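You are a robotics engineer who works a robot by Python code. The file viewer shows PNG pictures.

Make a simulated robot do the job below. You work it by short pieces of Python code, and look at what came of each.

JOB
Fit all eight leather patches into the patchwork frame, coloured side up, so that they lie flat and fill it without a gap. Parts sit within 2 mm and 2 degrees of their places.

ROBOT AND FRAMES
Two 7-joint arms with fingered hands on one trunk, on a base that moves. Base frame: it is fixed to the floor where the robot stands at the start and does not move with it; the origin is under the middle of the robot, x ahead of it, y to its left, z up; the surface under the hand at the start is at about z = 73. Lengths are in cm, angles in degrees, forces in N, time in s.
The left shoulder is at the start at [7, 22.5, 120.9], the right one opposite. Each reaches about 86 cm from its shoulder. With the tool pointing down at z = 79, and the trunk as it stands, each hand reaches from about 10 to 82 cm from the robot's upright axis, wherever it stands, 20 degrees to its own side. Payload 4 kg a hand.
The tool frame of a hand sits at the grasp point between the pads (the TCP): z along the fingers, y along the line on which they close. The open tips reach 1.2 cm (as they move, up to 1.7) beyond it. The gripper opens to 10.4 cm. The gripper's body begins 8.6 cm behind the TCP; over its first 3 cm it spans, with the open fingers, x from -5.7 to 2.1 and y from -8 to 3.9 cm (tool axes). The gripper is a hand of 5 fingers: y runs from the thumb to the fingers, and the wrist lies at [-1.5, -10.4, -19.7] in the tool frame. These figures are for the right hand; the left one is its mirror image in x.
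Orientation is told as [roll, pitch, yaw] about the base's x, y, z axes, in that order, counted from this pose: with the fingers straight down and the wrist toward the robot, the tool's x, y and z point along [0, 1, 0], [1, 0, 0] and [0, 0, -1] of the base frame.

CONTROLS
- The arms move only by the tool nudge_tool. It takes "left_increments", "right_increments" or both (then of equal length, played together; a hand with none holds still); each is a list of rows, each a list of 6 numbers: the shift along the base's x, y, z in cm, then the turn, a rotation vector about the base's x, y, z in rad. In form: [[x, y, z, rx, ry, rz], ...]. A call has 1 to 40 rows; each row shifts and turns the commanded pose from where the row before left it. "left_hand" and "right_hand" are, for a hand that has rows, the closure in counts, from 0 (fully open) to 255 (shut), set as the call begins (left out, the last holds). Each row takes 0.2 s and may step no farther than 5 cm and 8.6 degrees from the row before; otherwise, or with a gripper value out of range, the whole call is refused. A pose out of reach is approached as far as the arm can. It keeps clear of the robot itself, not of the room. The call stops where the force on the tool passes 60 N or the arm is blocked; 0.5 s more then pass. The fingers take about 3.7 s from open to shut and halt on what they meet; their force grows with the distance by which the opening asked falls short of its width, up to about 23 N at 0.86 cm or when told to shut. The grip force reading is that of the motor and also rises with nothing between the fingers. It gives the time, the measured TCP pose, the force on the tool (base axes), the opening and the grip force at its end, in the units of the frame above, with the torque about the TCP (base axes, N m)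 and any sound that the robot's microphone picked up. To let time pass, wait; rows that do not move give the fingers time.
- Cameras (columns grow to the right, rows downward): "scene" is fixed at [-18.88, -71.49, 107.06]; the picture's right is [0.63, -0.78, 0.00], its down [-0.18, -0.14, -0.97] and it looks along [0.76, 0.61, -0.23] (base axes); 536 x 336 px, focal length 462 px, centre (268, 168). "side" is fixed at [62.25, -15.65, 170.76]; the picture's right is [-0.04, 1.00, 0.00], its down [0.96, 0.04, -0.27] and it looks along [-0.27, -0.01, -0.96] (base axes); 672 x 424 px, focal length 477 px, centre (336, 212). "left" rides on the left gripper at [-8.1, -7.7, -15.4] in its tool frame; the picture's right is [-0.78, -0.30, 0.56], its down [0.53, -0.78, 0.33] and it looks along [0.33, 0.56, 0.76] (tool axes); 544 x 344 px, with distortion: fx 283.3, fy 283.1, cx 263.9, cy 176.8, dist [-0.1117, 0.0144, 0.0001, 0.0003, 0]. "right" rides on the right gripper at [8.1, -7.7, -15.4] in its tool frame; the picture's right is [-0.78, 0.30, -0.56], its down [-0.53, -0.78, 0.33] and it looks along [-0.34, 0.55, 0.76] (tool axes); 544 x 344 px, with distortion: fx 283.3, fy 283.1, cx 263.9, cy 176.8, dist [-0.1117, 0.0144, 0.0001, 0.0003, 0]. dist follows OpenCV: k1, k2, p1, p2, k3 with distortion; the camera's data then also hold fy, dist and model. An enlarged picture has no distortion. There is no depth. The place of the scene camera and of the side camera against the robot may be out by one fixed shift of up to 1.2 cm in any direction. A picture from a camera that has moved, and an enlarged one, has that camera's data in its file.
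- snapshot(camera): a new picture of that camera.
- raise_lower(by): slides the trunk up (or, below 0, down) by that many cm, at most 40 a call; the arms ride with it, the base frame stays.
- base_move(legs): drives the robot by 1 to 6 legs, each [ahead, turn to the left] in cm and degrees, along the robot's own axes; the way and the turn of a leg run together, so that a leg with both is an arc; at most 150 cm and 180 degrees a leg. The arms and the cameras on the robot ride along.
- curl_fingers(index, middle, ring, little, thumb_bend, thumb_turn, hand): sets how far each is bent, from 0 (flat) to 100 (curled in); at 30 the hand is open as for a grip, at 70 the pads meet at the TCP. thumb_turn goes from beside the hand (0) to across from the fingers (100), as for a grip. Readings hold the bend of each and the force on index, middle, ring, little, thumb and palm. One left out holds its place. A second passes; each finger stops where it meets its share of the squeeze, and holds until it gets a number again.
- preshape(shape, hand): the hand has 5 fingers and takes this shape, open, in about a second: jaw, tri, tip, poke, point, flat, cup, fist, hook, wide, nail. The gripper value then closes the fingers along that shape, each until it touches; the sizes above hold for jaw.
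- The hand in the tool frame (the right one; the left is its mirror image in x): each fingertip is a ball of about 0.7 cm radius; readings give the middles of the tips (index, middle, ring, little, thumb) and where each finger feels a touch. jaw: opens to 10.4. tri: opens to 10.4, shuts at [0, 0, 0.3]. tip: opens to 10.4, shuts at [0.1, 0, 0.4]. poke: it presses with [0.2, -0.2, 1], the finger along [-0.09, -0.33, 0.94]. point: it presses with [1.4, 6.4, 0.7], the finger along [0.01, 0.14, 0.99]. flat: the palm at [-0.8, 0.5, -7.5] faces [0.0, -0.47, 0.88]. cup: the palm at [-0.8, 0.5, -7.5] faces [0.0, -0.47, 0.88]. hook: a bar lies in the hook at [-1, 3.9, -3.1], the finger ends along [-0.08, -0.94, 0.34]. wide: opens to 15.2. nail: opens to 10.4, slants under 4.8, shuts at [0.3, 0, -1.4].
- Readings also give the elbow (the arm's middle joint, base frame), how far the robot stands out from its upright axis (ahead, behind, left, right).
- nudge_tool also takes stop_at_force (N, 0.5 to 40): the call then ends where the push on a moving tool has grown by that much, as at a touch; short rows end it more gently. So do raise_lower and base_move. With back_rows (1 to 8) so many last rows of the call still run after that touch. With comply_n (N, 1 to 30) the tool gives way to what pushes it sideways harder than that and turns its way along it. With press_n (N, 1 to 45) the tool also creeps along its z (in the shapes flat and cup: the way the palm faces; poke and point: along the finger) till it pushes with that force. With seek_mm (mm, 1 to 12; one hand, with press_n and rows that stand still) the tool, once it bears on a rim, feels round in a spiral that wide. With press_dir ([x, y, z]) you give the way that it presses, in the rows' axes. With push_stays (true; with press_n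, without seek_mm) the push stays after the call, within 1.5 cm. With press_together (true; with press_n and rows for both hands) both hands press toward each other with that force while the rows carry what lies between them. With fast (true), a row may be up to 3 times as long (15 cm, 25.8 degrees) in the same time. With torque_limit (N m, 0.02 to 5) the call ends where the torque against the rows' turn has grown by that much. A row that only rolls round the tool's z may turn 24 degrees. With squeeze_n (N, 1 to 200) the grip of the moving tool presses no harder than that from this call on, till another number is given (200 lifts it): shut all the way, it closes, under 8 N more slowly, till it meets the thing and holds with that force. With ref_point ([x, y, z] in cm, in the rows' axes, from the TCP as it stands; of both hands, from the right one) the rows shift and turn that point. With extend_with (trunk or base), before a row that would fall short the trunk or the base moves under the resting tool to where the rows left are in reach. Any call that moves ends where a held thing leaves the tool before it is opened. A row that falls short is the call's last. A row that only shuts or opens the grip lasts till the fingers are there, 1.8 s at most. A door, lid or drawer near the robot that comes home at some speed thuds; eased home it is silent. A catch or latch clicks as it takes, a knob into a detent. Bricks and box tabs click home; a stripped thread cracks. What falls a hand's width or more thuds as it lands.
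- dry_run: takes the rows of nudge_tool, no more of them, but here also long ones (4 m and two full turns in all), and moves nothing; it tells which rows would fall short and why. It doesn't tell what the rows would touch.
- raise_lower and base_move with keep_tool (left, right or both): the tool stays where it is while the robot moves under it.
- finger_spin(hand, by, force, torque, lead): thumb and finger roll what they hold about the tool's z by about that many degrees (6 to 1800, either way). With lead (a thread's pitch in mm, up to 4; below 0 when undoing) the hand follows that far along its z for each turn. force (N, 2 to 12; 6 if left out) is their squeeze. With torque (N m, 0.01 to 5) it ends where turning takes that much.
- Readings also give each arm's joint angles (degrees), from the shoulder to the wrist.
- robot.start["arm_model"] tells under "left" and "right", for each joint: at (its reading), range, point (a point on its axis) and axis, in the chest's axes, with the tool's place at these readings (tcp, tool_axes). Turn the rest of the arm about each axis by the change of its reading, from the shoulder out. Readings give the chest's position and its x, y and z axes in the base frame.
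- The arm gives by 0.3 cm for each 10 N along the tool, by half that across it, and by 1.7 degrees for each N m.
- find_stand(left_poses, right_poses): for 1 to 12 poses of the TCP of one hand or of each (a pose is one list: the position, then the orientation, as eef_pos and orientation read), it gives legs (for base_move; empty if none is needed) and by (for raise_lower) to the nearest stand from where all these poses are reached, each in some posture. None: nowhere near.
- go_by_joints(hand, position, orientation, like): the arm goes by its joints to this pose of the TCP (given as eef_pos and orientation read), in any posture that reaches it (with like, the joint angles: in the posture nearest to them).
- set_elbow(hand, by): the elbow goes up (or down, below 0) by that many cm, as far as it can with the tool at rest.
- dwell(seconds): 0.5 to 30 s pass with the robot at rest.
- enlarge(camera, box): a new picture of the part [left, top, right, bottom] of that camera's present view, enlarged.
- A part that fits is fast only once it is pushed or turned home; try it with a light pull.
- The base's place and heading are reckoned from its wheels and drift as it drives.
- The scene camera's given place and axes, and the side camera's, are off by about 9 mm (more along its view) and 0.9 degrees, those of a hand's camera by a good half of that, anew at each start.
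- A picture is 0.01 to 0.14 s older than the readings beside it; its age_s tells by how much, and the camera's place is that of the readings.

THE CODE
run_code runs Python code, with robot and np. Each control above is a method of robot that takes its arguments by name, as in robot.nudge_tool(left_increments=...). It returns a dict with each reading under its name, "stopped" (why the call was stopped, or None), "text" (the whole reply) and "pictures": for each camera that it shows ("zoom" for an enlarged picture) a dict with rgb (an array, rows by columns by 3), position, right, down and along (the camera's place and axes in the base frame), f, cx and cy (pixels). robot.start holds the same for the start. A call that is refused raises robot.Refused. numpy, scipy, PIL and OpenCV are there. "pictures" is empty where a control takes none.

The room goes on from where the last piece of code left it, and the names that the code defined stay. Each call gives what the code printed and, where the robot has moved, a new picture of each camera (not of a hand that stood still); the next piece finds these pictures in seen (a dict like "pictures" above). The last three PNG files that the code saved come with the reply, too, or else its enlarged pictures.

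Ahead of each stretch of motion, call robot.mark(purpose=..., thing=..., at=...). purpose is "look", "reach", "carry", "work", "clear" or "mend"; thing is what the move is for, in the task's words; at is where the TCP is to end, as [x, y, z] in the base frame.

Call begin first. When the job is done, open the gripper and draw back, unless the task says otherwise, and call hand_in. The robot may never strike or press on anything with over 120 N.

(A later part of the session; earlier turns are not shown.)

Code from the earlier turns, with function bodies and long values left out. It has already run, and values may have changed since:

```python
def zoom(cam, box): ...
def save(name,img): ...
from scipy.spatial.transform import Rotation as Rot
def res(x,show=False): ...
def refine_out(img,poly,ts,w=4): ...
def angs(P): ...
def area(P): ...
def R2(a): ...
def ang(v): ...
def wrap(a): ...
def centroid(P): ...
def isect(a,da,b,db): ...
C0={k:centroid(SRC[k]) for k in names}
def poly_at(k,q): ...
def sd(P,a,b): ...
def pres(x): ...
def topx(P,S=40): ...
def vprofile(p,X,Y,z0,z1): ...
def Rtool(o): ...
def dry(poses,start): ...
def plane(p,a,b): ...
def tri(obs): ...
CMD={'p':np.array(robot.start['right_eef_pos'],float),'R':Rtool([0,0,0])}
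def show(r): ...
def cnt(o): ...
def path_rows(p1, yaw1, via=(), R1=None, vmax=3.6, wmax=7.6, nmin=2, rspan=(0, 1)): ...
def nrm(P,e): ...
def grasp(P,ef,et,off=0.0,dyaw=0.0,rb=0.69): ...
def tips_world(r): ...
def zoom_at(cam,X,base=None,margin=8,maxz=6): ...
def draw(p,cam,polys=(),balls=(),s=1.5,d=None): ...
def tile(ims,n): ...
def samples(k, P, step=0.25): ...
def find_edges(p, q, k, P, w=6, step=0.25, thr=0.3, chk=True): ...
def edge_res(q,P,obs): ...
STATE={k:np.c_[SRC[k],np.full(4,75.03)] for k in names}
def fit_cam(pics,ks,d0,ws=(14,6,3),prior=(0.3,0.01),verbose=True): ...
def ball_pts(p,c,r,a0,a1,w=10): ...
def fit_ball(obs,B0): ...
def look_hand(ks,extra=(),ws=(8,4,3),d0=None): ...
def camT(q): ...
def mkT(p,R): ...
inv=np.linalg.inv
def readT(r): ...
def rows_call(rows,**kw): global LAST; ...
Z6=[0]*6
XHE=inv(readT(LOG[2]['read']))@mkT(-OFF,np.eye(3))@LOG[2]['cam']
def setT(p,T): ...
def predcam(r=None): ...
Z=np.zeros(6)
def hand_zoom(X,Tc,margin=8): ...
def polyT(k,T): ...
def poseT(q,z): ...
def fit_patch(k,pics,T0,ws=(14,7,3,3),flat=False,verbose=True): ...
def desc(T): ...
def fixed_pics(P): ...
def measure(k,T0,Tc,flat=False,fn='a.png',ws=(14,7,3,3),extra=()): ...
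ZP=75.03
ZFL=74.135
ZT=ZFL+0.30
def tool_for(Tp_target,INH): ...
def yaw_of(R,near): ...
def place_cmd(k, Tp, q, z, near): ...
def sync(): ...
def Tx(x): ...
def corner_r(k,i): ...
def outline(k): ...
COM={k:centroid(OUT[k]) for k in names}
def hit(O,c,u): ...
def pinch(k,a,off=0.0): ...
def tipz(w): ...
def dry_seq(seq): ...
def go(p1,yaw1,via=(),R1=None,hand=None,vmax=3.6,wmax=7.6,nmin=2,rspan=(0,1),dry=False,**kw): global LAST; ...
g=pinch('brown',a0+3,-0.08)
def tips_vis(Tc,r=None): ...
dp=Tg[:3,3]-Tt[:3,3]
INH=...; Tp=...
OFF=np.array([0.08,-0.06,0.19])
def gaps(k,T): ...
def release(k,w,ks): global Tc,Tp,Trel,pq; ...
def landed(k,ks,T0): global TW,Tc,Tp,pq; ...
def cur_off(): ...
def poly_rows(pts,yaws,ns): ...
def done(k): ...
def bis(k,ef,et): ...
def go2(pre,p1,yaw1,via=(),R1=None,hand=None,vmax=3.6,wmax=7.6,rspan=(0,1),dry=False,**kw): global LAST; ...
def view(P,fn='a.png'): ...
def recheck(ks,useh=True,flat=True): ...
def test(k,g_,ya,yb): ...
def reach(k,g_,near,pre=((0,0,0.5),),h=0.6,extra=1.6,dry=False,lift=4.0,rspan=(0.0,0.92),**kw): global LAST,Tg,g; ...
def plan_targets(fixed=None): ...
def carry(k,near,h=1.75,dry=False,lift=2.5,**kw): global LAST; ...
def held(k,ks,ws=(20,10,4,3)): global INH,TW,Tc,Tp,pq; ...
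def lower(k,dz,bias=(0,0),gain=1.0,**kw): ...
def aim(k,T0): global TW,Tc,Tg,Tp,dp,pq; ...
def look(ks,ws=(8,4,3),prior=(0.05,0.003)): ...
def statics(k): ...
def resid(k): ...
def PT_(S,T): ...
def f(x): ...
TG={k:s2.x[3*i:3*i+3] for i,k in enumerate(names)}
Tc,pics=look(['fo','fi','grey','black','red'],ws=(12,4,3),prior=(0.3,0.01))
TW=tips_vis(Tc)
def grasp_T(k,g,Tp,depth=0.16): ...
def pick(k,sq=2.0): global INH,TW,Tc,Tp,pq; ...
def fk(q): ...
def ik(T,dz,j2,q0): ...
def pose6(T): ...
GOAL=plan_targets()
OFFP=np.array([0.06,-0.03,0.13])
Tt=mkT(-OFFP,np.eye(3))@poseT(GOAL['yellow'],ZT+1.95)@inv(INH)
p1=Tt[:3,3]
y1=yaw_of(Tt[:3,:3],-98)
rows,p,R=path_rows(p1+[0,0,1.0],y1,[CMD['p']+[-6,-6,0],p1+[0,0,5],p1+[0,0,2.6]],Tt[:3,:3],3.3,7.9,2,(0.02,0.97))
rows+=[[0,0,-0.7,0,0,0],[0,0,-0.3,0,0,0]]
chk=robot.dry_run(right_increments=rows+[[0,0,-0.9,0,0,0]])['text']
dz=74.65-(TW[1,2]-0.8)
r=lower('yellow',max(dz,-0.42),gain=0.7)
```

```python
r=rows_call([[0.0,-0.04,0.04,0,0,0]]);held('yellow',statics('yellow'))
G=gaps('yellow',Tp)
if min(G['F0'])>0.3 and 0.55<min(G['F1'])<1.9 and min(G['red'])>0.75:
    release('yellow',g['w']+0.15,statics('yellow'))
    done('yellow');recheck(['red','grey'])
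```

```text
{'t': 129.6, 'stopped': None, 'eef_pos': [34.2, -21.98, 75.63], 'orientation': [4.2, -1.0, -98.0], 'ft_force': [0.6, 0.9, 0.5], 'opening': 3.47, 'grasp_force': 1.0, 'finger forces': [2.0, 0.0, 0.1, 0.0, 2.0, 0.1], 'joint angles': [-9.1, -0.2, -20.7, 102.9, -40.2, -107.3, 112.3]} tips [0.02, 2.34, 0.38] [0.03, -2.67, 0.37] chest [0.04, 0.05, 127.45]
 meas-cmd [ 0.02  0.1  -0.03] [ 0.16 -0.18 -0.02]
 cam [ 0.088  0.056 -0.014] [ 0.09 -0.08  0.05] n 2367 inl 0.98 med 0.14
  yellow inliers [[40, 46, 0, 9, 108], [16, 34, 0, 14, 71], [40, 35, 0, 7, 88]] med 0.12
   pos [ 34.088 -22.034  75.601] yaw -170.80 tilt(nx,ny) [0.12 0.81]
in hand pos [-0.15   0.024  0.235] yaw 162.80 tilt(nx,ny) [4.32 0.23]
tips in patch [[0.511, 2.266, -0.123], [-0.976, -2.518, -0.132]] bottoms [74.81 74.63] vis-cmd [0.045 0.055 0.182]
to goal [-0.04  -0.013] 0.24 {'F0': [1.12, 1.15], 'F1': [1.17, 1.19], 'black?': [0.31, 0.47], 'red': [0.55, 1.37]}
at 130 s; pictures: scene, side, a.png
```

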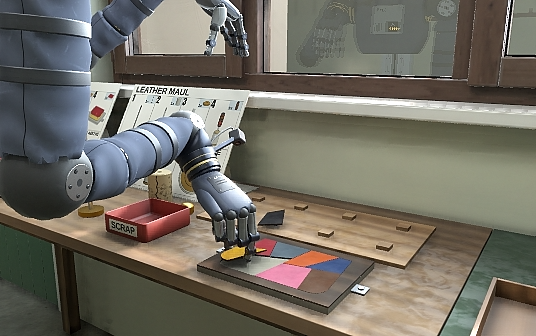

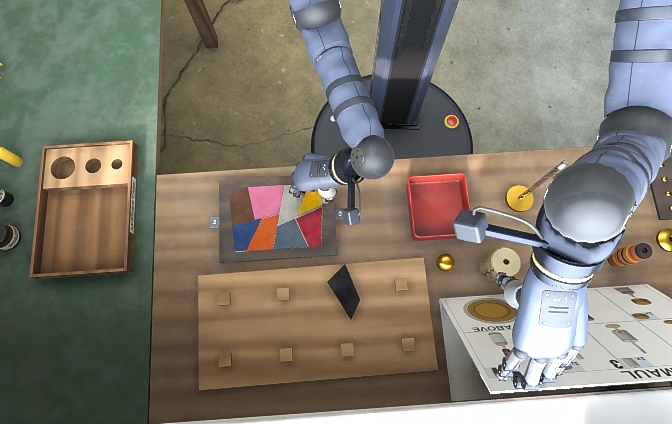

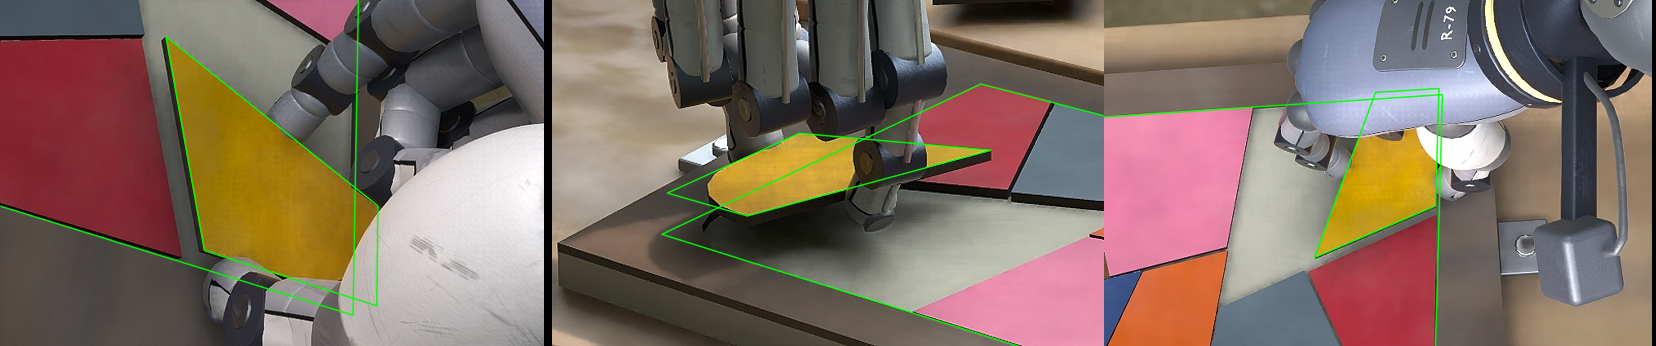

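```python
r=rows_call([[-0.04,-0.01,0.0,0,0,0]]);held('yellow',statics('yellow'))
G=gaps('yellow',Tp)
if min(G['F0'])>0.15 and 0.55<min(G['F1'])<1.9 and min(G['red'])>0.75:
    release('yellow',g['w']+0.15,statics('yellow'))
    done('yellow');recheck(['red','grey'])
```

```text
{'t': 129.9, 'stopped': None, 'eef_pos': [34.2, -21.99, 75.63], 'orientation': [4.2, -1.0, -98.0], 'ft_force': [-0.8, 0.2, 0.8], 'opening': 3.47, 'grasp_force': 1.5, 'finger forces': [2.1, 0.1, 0.1, 0.1, 2.0, 0.0], 'joint angles': [-9.1, -0.2, -20.7, 102.9, -40.2, -107.3, 112.3]} tips [0.02, 2.34, 0.38] [0.03, -2.67, 0.37] chest [0.04, 0.05, 127.45]
 meas-cmd [ 0.06  0.1  -0.03] [ 0.16 -0.18 -0.02]
 cam [ 0.083  0.05  -0.017] [ 0.09 -0.08  0.04] n 2365 inl 0.98 med 0.14
  yellow inliers [[40, 44, 0, 9, 106], [15, 33, 0, 14, 70], [40, 36, 0, 7, 88]] med 0.07
   pos [ 34.098 -22.055  75.605] yaw -170.81 tilt(nx,ny) [0.15 0.76]
in hand pos [-0.142  0.033  0.235] yaw 162.80 tilt(nx,ny) [4.35 0.27]
tips in patch [[0.515, 2.256, -0.121], [-0.971, -2.529, -0.135]] bottoms [74.81 74.63] vis-cmd [0.09  0.054 0.186]
to goal [-0.05   0.008] 0.24 {'F0': [1.21, 1.23], 'F1': [1.38, 1.4], 'black?': [0.13, 0.3], 'red': [0.55, 1.38]}
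at 130 s; pictures: scene, side, a.png
```

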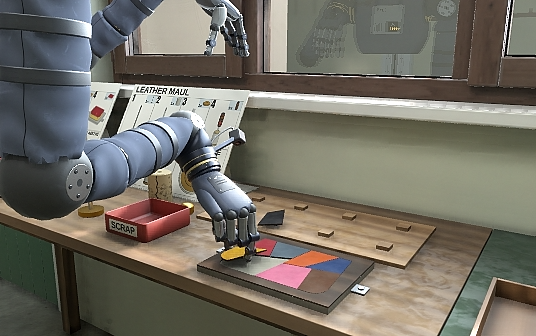

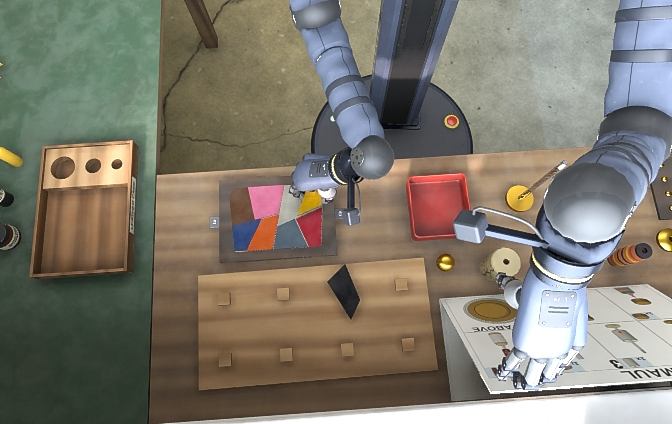

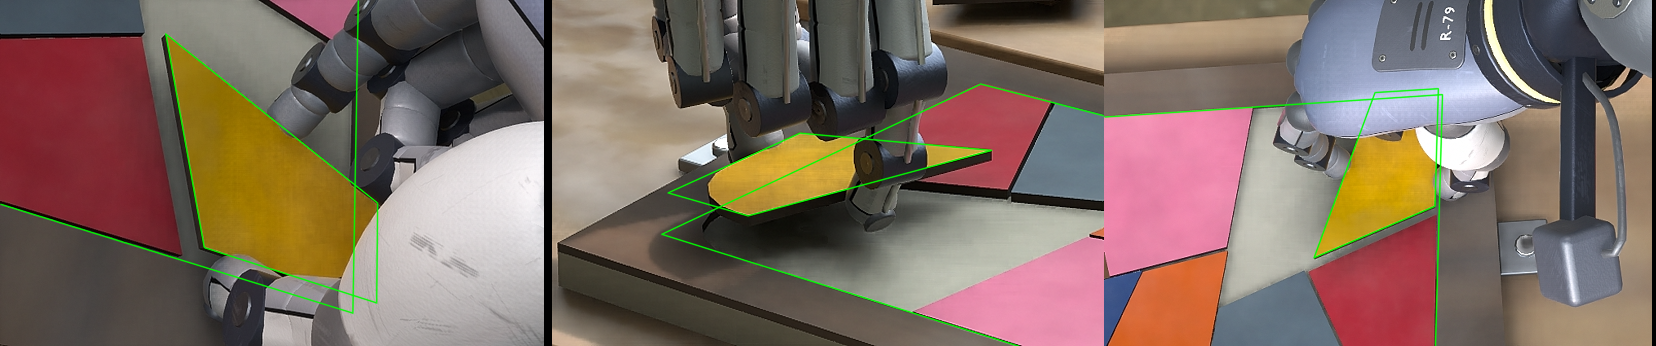

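```python
r=rows_call([[-0.025,0.0,-0.02,0,0,0],Z6]);held('yellow',statics('yellow'))
G=gaps('yellow',Tp)
if min(G['F0'])>0.1 and 0.5<min(G['F1'])<1.9 and min(G['red'])>0.75:
    release('yellow',g['w']+0.15,statics('yellow'))
    done('yellow');recheck(['red','grey'])
```

```text
{'t': 130.4, 'stopped': None, 'eef_pos': [34.2, -21.99, 75.63], 'orientation': [4.2, -1.0, -98.0], 'ft_force': [0.2, 0.5, 0.3], 'opening': 3.47, 'grasp_force': 1.2, 'finger forces': [2.0, 0.0, 0.0, 0.1, 2.0, 0.0], 'joint angles': [-9.1, -0.2, -20.7, 102.9, -40.2, -107.3, 112.3]} tips [0.02, 2.34, 0.38] [0.03, -2.67, 0.37] chest [0.04, 0.05, 127.45]
 meas-cmd [ 0.09  0.1  -0.01] [ 0.16 -0.18 -0.02]
 cam [ 0.082  0.053 -0.013] [ 0.1  -0.07  0.04] n 2363 inl 0.98 med 0.14
  yellow inliers [[40, 44, 0, 9, 108], [15, 33, 0, 14, 70], [40, 36, 0, 6, 88]] med 0.07
   pos [ 34.097 -22.057  75.603] yaw -170.81 tilt(nx,ny) [0.14 0.76]
in hand pos [-0.142  0.031  0.233] yaw 162.82 tilt(nx,ny) [4.33 0.29]
tips in patch [[0.516, 2.258, -0.123], [-0.969, -2.527, -0.137]] bottoms [74.81 74.63] vis-cmd [0.113 0.049 0.202]
to goal [-0.05  0.01] 0.24 {'F0': [1.19, 1.22], 'F1': [1.4, 1.43], 'black?': [0.11, 0.28], 'red': [0.57, 1.4]}
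at 130 s; pictures: scene, side, a.png
```

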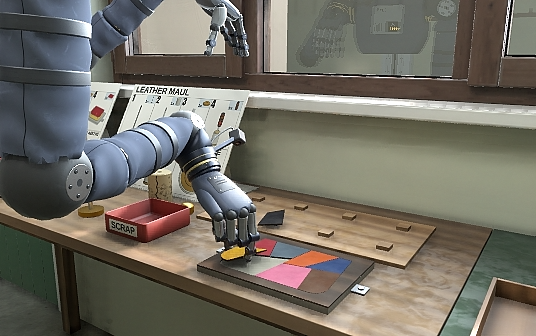

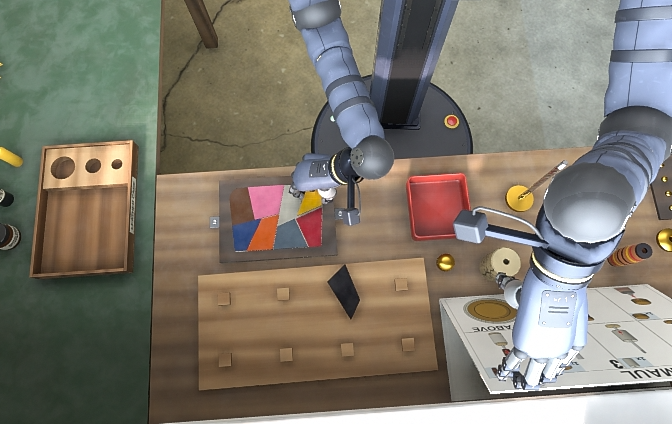

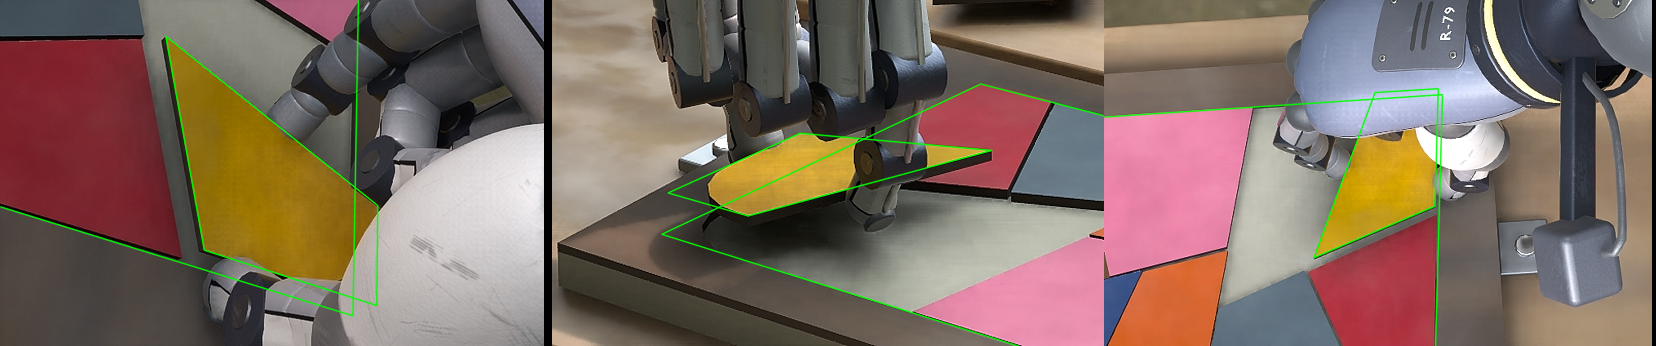

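```python
r=rows_call([[0.01,0.0,-0.02,0,0,np.radians(0.35)],Z6]);held('yellow',statics('yellow'))
G=gaps('yellow',Tp)
if min(G['F0'])>0.05 and 0.5<min(G['F1'])<1.9 and min(G['red'])>0.75:
    release('yellow',g['w']+0.15,statics('yellow'))
    done('yellow');recheck(['red','grey'])
```

```text
{'t': 131.1, 'stopped': None, 'eef_pos': [34.14, -21.99, 75.66], 'orientation': [4.3, -1.0, -97.3], 'ft_force': [0.0, 0.0, 0.4], 'opening': 3.47, 'grasp_force': 1.2, 'finger forces': [2.0, 0.1, 0.0, 0.0, 2.0, 0.0], 'joint angles': [-9.3, 0.1, -20.9, 103.1, -40.1, -107.1, 112.0]} tips [0.02, 2.34, 0.38] [0.03, -2.67, 0.37] chest [0.03, 0.05, 127.45]
 meas-cmd [0.02 0.1  0.04] [ 0.15 -0.27  0.33]
 cam [ 0.008 -0.016  0.056] [-0.02  0.09  0.12] n 2348 inl 0.98 med 0.13
  yellow inliers [[40, 46, 0, 9, 108], [16, 35, 0, 14, 71], [40, 36, 0, 7, 89]] med 0.17
   pos [ 34.047 -22.113  75.575] yaw -170.30 tilt(nx,ny) [0.18 0.78]
in hand pos [-0.149  0.036  0.24 ] yaw 162.82 tilt(nx,ny) [4.37 0.27]
tips in patch [[0.508, 2.255, -0.116], [-0.977, -2.53, -0.128]] bottoms [74.79 74.61] vis-cmd [ 0.06  -0.002  0.202]
to goal [0.    0.067] -0.27 {'F0': [0.68, 0.46], 'F1': [2.28, 1.83], 'black?': [-0.15, -0.67], 'red': [1.36, 1.7]}
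{'t': 132.5, 'stopped': None, 'eef_pos': [34.16, -21.98, 75.67], 'orientation': [4.3, -1.0, -97.3], 'ft_force': [-0.8, -0.5, -0.5], 'opening': 4.77, 'grasp_force': 0.0, 'finger forces': [0.1, 0.1, 0.0, 0.0, 0.0, 0.0], 'joint angles': [-9.2, 0.0, -20.9, 103.1, -40.1, -107.1, 112.0]} tips [-0.02, 3.02, 0.47] [-0.01, -3.31, 0.27] chest [0.04, 0.05, 127.45]
 meas-cmd [0.04 0.11 0.05] [ 0.15 -0.27  0.33]
 cam [-0.008 -0.012  0.058] [-0.03  0.12  0.13] n 2357 inl 0.97 med 0.14
  yellow inliers [[40, 55, 0, 19, 115], [24, 42, 0, 19, 86], [40, 42, 0, 16, 102]] med 0.11
   pos [ 34.078 -22.174  74.436] yaw -170.69 tilt(nx,ny) [-0.01 -0.1 ]
to target [-0.037  0.182] -0.04 corner z [74.44 74.43 74.43 74.44]
gaps mm {'F0': [0.89, 0.86], 'F1': [2.64, 2.56], 'black?': [-0.97, -0.96], 'red': [1.29, 2.01]}
shift in tool axes [-0.042  0.033  1.14 ] turn -0.39
  red inliers [[60, 14, 43, 34, 166], [31, 14, 48, 28, 124], [60, 14, 48, 30, 154]] med 0.15
   pos [ 40.208 -21.854  74.435] yaw -100.06 tilt(nx,ny) [0. 0.]
  grey inliers [[35, 29, 48, 52, 164], [35, 29, 48, 52, 164], [26, 29, 48, 52, 164]] med 0.09
   pos [ 42.262 -26.425  74.435] yaw 64.77 tilt(nx,ny) [0. 0.]
red err mm [0.62 0.14] deg 0.62  {'F1': [1.05, 0.2], 'F2': [0.26, -0.02], 'grey': [1.46, 1.26], 'yellow': [1.3, 1.93]}
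grey err mm [ 0.32 -0.8 ] deg 0.43  {'F2': [0.81, 0.27], 'black?': [0.41, 0.75], 'orange': [0.83, 1.2], 'red': [1.46, 1.26]}
at 133 s; pictures: scene, right, side, a.png
```

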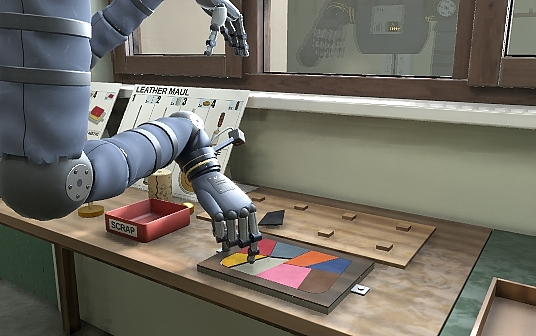

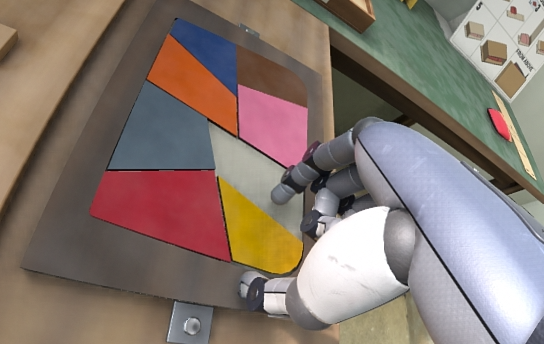

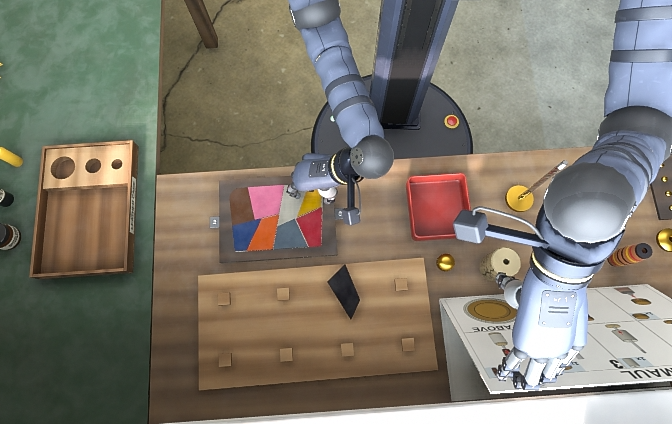

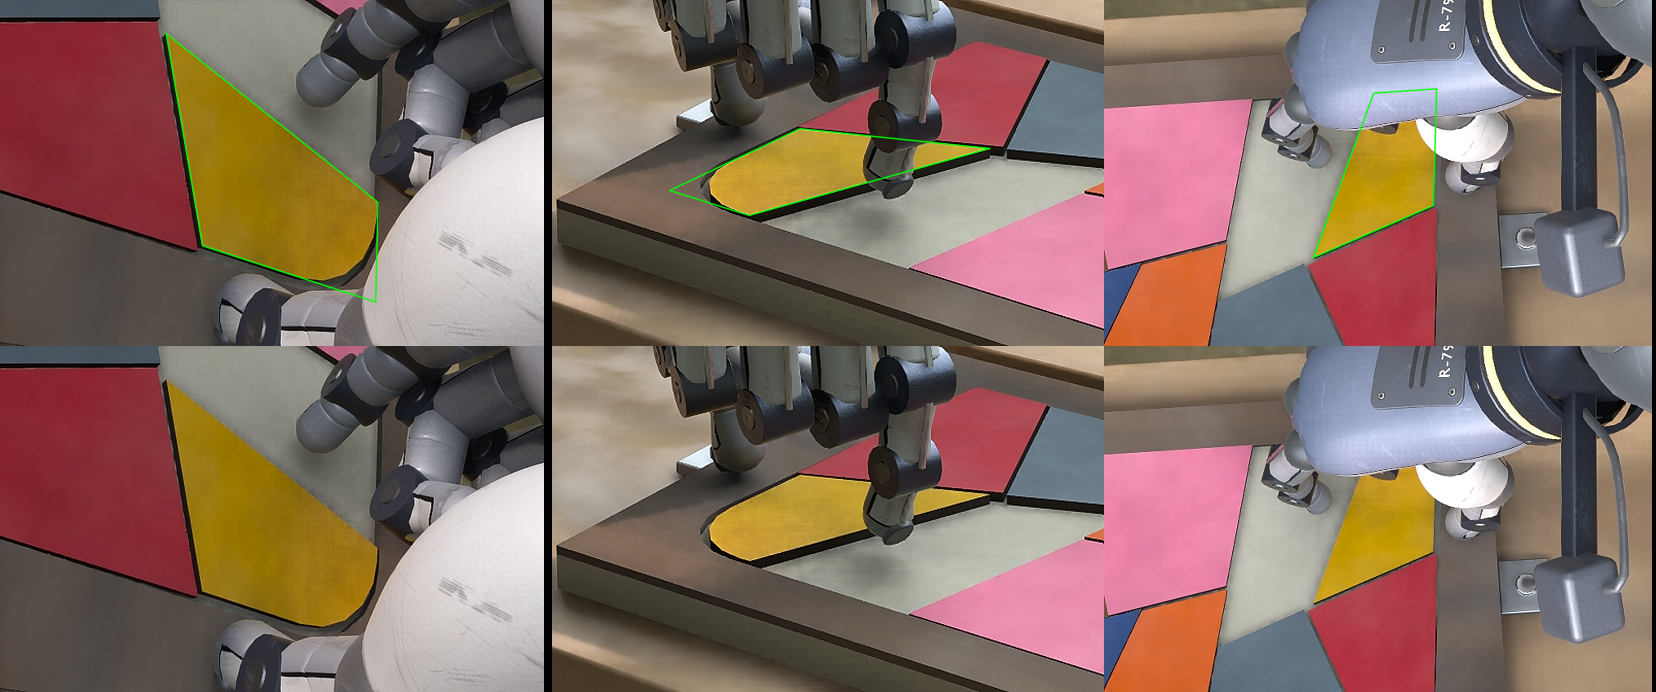

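```python
P=STATE['yellow'][:,:2];n=nrm(P,1);dd=R2(93)@[1,0];com=(Tp@np.r_[COM['yellow'],0,1])[:2]
cp=isect(com,dd,P[1],P[2]-P[1]);Tt=Tc@inv(XHE);off=cur_off()
R1=CMD['R']@Rot.from_euler('x',5.0,degrees=True).as_matrix()
it=np.array([0.0,3.1,0.45]);tt=np.array([0,-3.27,0.3])
ball=np.r_[cp+n*0.75,ZFL+0.93]
pA=ball-R1@it-off;print('index now',Tt[:3,:3]@it+Tt[:3,3],'->',ball,'thumb ->',pA+off+R1@tt)
robot.mark(purpose='work',thing='yellow leather patch',at=(pA+np.r_[-n*0.38+dd*0.18,0]).tolist())
rows=poly_rows([pA],[R1],[3])+[[*(-n*0.22),0,0,0,0],[*(-n*0.16),0,0,0,0],[*(dd*0.11),0,0,0,0],[*(dd*0.07),0,0,0,0]]
chk=robot.dry_run(right_increments=[list(map(float,x)) for x in rows])['text'];print(chk)
if 'every row' in chk and (pA+off+R1@tt)[2]>75.42:
    r=rows_call(rows);print(r.get('right_touch'))
    landed('yellow',statics('yellow'),poseT(TG['yellow']+[0,-0.08,0],ZT));done('yellow')
    Tt=Tc@inv(XHE);b=Tt[:3,:3]@it+Tt[:3,3];P=STATE['yellow'][:,:2];print('ball',b,sd(b[:2],P[1],P[2]))
```

```text
index now [ 33.83334891 -25.1591386   75.43698701] -> [ 34.14047923 -24.67511269  75.065     ] thumb -> [ 34.93312916 -18.37876456  75.63693212]
every row is in reach
right fingertips at the last pose, as now bent (base frame): [[34.2, -24.0, 74.9], [33.4, -20.8, 80.2], [31.7, -20.3, 80.9], [30.5, -20.1, 81.5], [35.0, -17.7, 75.4]]
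{'t': 134.2, 'stopped': None, 'eef_pos': [34.63, -20.98, 75.54], 'orientation': [4.0, 3.8, -97.5], 'ft_force': [-0.9, 0.5, -0.7], 'opening': 4.77, 'grasp_force': 0.0, 'finger forces': [0.1, 0.0, 0.0, 0.0, 0.0, 0.0], 'joint angles': [-9.5, -0.8, -19.0, 104.5, -36.5, -105.6, 110.9]} tips [-0.02, 3.02, 0.47] [-0.01, -3.31, 0.27] chest [0.04, 0.06, 127.45]
 meas-cmd [0.12 0.12 0.03] [ 0.    0.06 -0.23]
None
 cam [0.144 0.039 0.051] [ 0.14 -0.06  0.04] n 2253 inl 0.96 med 0.14
  yellow inliers [[40, 42, 0, 19, 105], [23, 40, 0, 19, 83], [40, 29, 0, 15, 88]] med 0.08
   pos [ 34.077 -22.094  74.437] yaw -170.45 tilt(nx,ny) [-0.02 -0.1 ]
to target [-0.036  0.102] -0.28 corner z [74.44 74.43 74.43 74.44]
gaps mm {'F0': [0.98, 0.83], 'F1': [1.99, 1.68], 'black?': [-0.0, -0.32], 'red': [0.99, 1.38]}
ball [ 34.22107307 -24.14019368  75.09270516] 0.2941069381078159
at 134 s; pictures: scene, right, side, a.png
```

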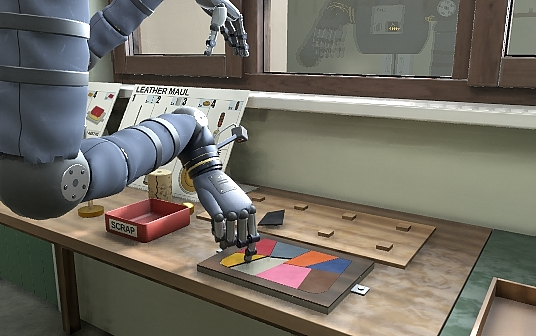

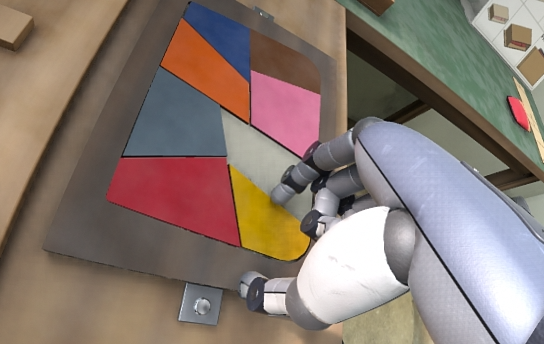

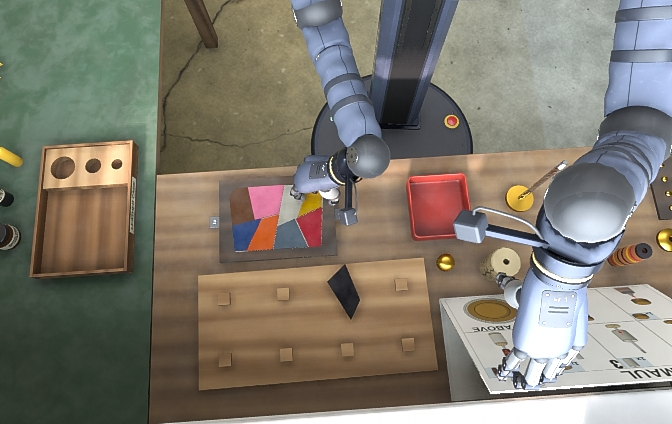

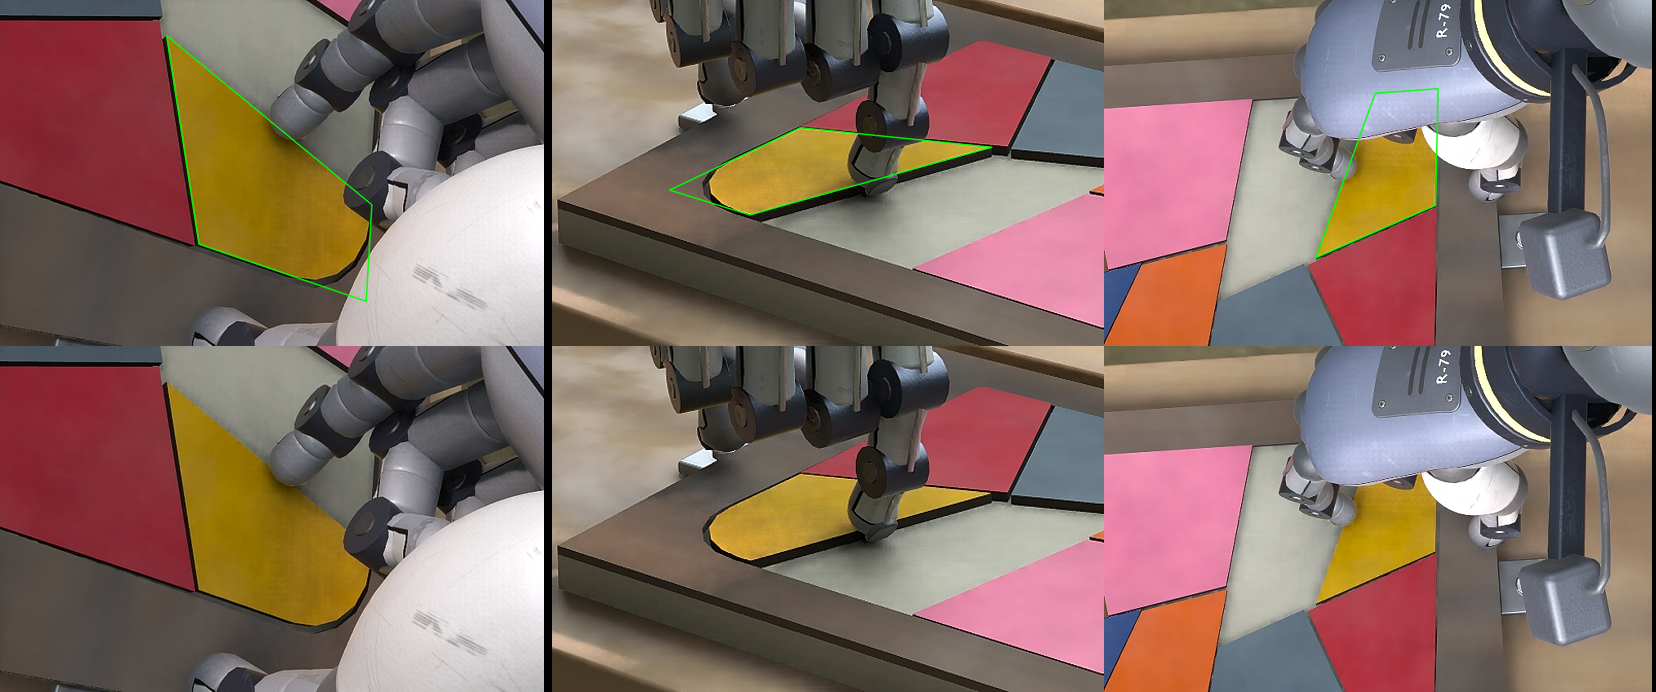

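```python
r=rows_call([[-0.02,0.07,-0.005,0,0,0],[-0.02,0.07,-0.005,0,0,0]]);print(r.get('right_touch'))
landed('yellow',statics('yellow'),poseT(TG['yellow'],ZT));done('yellow')
Tt=Tc@inv(XHE);b=Tt[:3,:3]@it+Tt[:3,3];P=STATE['yellow'][:,:2];print('ball',b,sd(b[:2],P[1],P[2]))
GOAL=plan_targets()
for k in GOAL: print(k,np.round(GOAL[k]-TG[k],3),gaps(k,poseT(GOAL[k],ZT)))
test('black',pinch('black',bis('black',2,0)),-61,-101)
```

```text
{'t': 134.9, 'stopped': None, 'eef_pos': [34.64, -20.95, 75.47], 'orientation': [4.0, 3.8, -97.5], 'ft_force': [0.6, 0.6, -0.8], 'opening': 4.77, 'grasp_force': 0.0, 'finger forces': [0.1, 0.0, 0.1, 0.0, 0.0, 0.1], 'joint angles': [-9.5, -0.8, -19.1, 104.5, -36.6, -105.6, 111.0]} tips [-0.02, 3.02, 0.47] [-0.01, -3.31, 0.27] chest [0.03, 0.05, 127.45]
 meas-cmd [ 0.17  0.01 -0.03] [ 0.    0.06 -0.23]
None
 cam [ 0.2    0.098 -0.001] [ 0.15 -0.05  0.05] n 2267 inl 0.97 med 0.14
  yellow inliers [[40, 41, 0, 19, 103], [23, 40, 0, 19, 82], [40, 30, 0, 16, 88]] med 0.11
   pos [ 34.042 -22.013  74.433] yaw -170.53 tilt(nx,ny) [-0.03 -0.01]
to target [-0.001  0.021] -0.2 corner z [74.43 74.43 74.43 74.43]
gaps mm {'F0': [0.71, 0.6], 'F1': [1.13, 0.9], 'black?': [0.6, 0.39], 'red': [0.92, 1.4]}
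ball [ 34.17737948 -24.05114452  75.07596641] 0.28718430111897786
black [ 0.011 -0.077 -0.009] {'F0': [0.77, 0.84], 'grey': [0.66, 1.0], 'orange': [0.96, 0.97], 'pink': [1.54, 1.57], 'yellow': [1.31, 1.09]}
black 0 -61 -102 wrist [46.6 -6.  94.7] (14, 'every row is in reach')
at 135 s; pictures: scene, side, a.png
```

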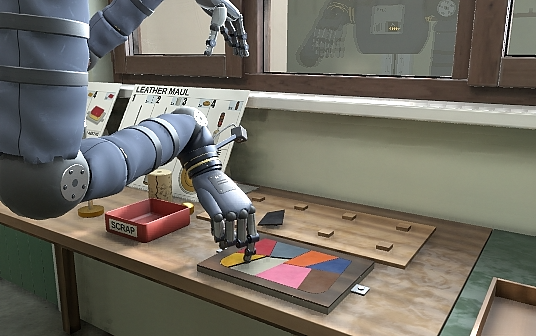

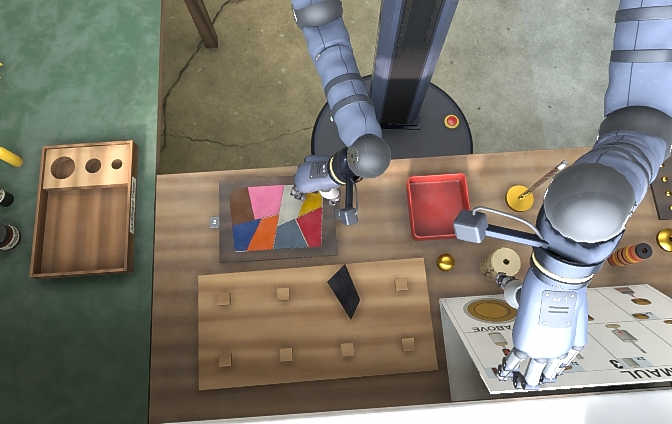

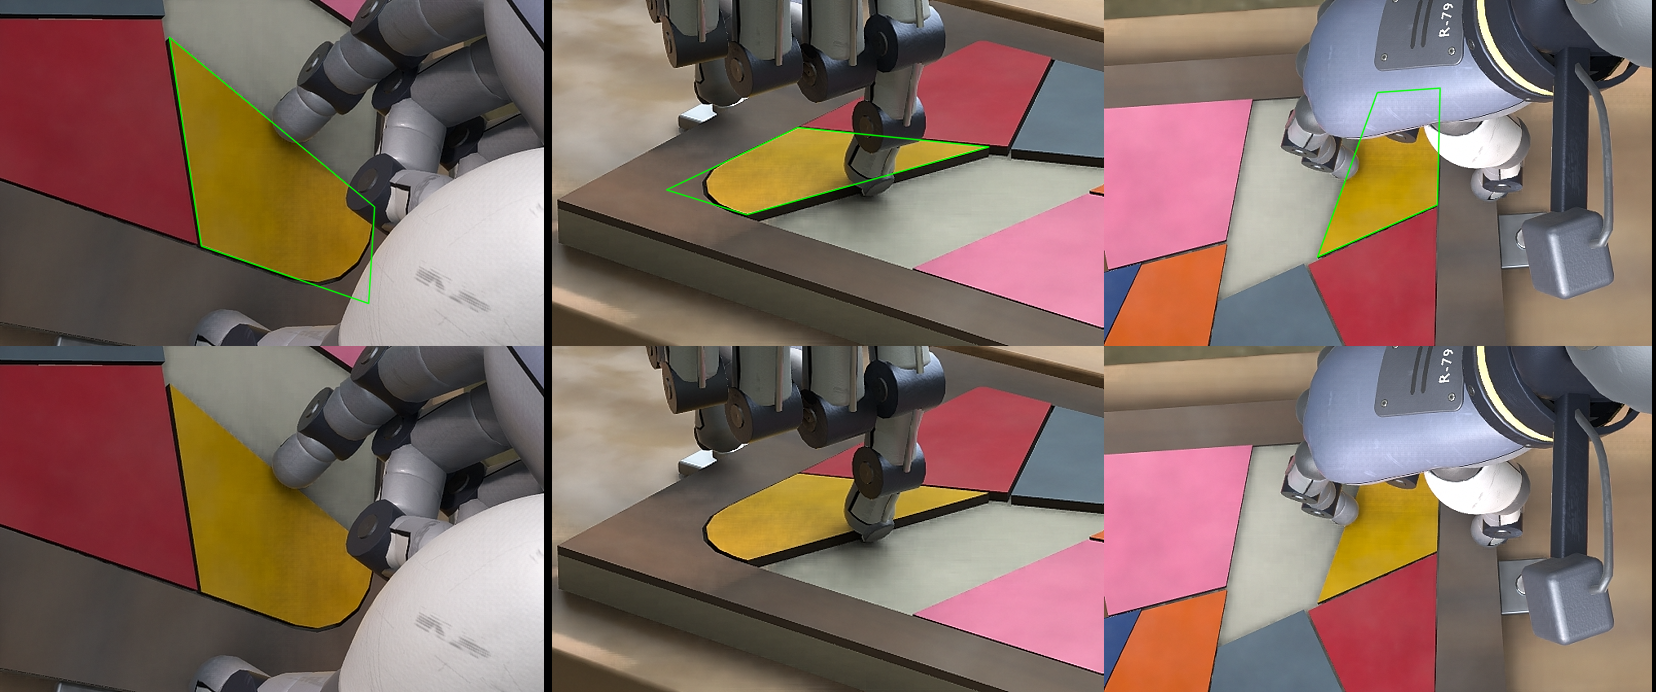

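```python
gk=pinch('black',bis('black',2,0),-0.02);print(gk)
DEPTH=0.12
OFFC=np.array([0.14,0.02,0.17])
kw=dict(pre=[[*(n*0.25),0.15],[*(n*0.2),0.5]],lift=3.0)
chk=reach('black',gk,-61,dry=True,**kw);print(chk)
if 'every' in chk[1]:
    reach('black',gk,-61,**kw)
    recheck(['yellow','grey','red','orange','pink'],useh=False)
```

```text
{'bf': array([ 1.39068574, -2.41479485]), 'bt': array([-1.35545869,  2.52177289]), 'v': array([ 0.48613076, -0.87388608]), 'mid': array([0.04192006, 0.00979472]), 'w': np.float64(4.228983114684636), 'yaw': np.float64(-60.9134169892438), 'af': np.float64(4.965390682313682), 'at': np.float64(-4.965390682313682), 'mf': np.float64(3.189666271295571), 'mt': np.float64(3.0510655954414556)}
(12, 'every row is in reach')
{'t': 137.6, 'stopped': None, 'eef_pos': [53.07, -14.75, 75.66], 'orientation': [-0.1, -1.0, -61.0], 'ft_force': [-0.1, 0.7, 0.3], 'opening': 5.72, 'grasp_force': 0.1, 'finger forces': [0.0, 0.0, 0.0, 0.0, 0.0, 0.0], 'joint angles': [18.6, -1.6, -29.4, 73.6, -30.3, -90.4, 89.2]} tips [0.0, 3.57, 0.38] [0.02, -3.73, 0.28] chest [0.06, 0.06, 127.43]
 cam [-0.327  0.538  0.05 ] [1.34 1.22 0.65] n 348 inl 0.82 med 0.23
  black inliers [[31, 0, 65, 1, 101], [57, 32, 65, 37, 191], [18, 32, 30, 2, 100]] med 0.16
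   pos [ 53.048 -14.606  75.03 ] yaw -0.04 tilt(nx,ny) [0. 0.]
tips in patch [[1.713, -3.367, 0.494], [-1.795, 3.03, 0.223]] left [ 0.13   0.091 -0.449]
  yellow inliers [[39, 56, 0, 19, 114], [40, 56, 0, 19, 115]] med 0.11
   pos [ 34.044 -22.014  74.435] yaw -170.49 tilt(nx,ny) [0. 0.]
  grey inliers [[35, 29, 48, 52, 164], [27, 29, 48, 52, 164]] med 0.1
   pos [ 42.26  -26.426  74.435] yaw 64.79 tilt(nx,ny) [0. 0.]
  red inliers [[59, 14, 48, 44, 165], [60, 14, 48, 34, 166]] med 0.19
   pos [ 40.199 -21.857  74.435] yaw -100.04 tilt(nx,ny) [0. 0.]
  orange inliers [[53, 27, 54, 38, 172], [53, 27, 54, 39, 173]] med 0.13
   pos [ 42.04  -31.486  74.435] yaw 119.31 tilt(nx,ny) [0. 0.]
  pink inliers [[56, 46, 37, 53, 192], [56, 46, 37, 53, 192]] med 0.1
   pos [ 34.691 -31.771  74.435] yaw 29.33 tilt(nx,ny) [0. 0.]
yellow err mm [ 0.03 -0.22] deg 0.24  {'F0': [0.73, 0.61], 'F1': [1.16, 0.89], 'black?': [0.63, 0.38], 'red': [0.81, 1.26]}
grey err mm [ 0.3  -0.81] deg 0.45  {'F2': [0.85, 0.29], 'black?': [0.37, 0.73], 'orange': [0.82, 1.2], 'red': [1.47, 1.26]}
red err mm [0.53 0.11] deg 0.64  {'F1': [1.1, 0.21], 'F2': [0.36, 0.07], 'grey': [1.47, 1.26], 'yellow': [0.81, 1.26]}
orange err mm [ 0.18 -1.09] deg -0.03  {'F2': [0.7, 0.73], 'grey': [0.82, 1.2], 'black?': [1.73, 1.73], 'blue': [0.43, 0.79], 'pink': [1.76, 1.69]}
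pink err mm [-0.74 -1.6 ] deg 0.0  {'F0': [-0.14, -0.14], 'brown': [-0.08, -0.05], 'black?': [2.33, 2.34], 'orange': [1.76, 1.69], 'blue': [0.97, 0.87]}
at 138 s; pictures: scene, right, side, a.png
```

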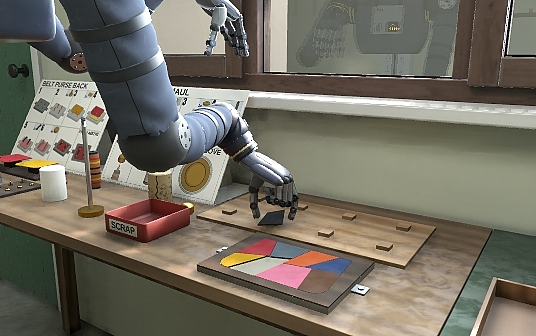

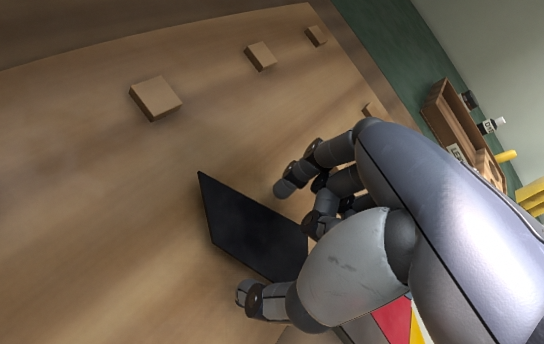

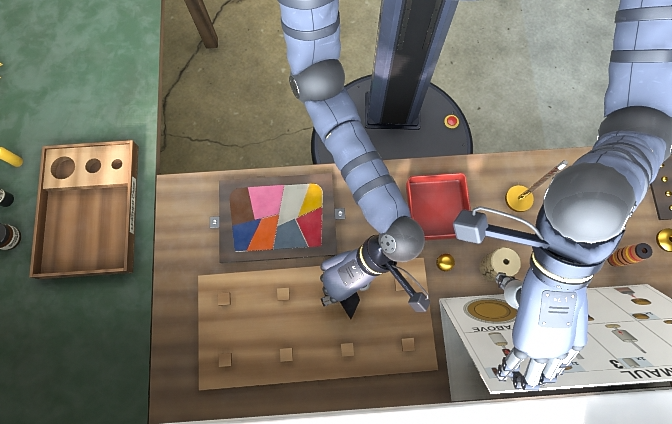

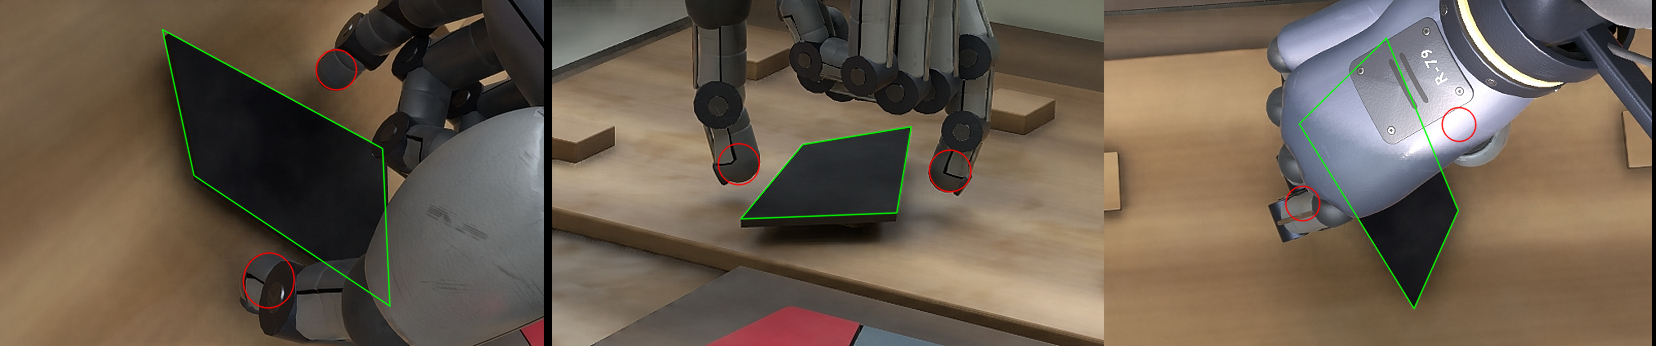

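```python
Tb,_=measure('black',poseT([*C0['black'],0],ZP),None,flat=True,fn=None)
T0=predcam()
TW0=tips_vis(T0);print('pred tips',TW0, 'OFF',OFF)
pics=[setT(zoom('right',[0,0,544,344]),T0),hand_zoom(polyT('black',Tb),T0,14)]
fp=fixed_pics(np.vstack([polyT('black',Tb),TW0+[0,0,1]]))
save('a.png',tile([draw(p,None,[STATE[k] for k in STATE],TW0,d=Z,s=1.0*520/p['rgb'].shape[0]) for p in pics]+[draw(p,None,[polyT('black',Tb)],TW0,d=Z,s=520/p['rgb'].shape[0]) for p in fp],2))
```

```text
  black inliers [[57, 32, 65, 37, 191], [18, 32, 30, 2, 97]] med 0.21
   pos [ 53.049 -14.607  75.03 ] yaw -0.06 tilt(nx,ny) [0. 0.]
pred tips [[ 54.88314188 -17.93803873  75.53236355]
 [ 51.36136988 -11.54298061  75.50491069]] OFF [ 0.08 -0.06  0.19]
at 138 s; pictures: a.png
```

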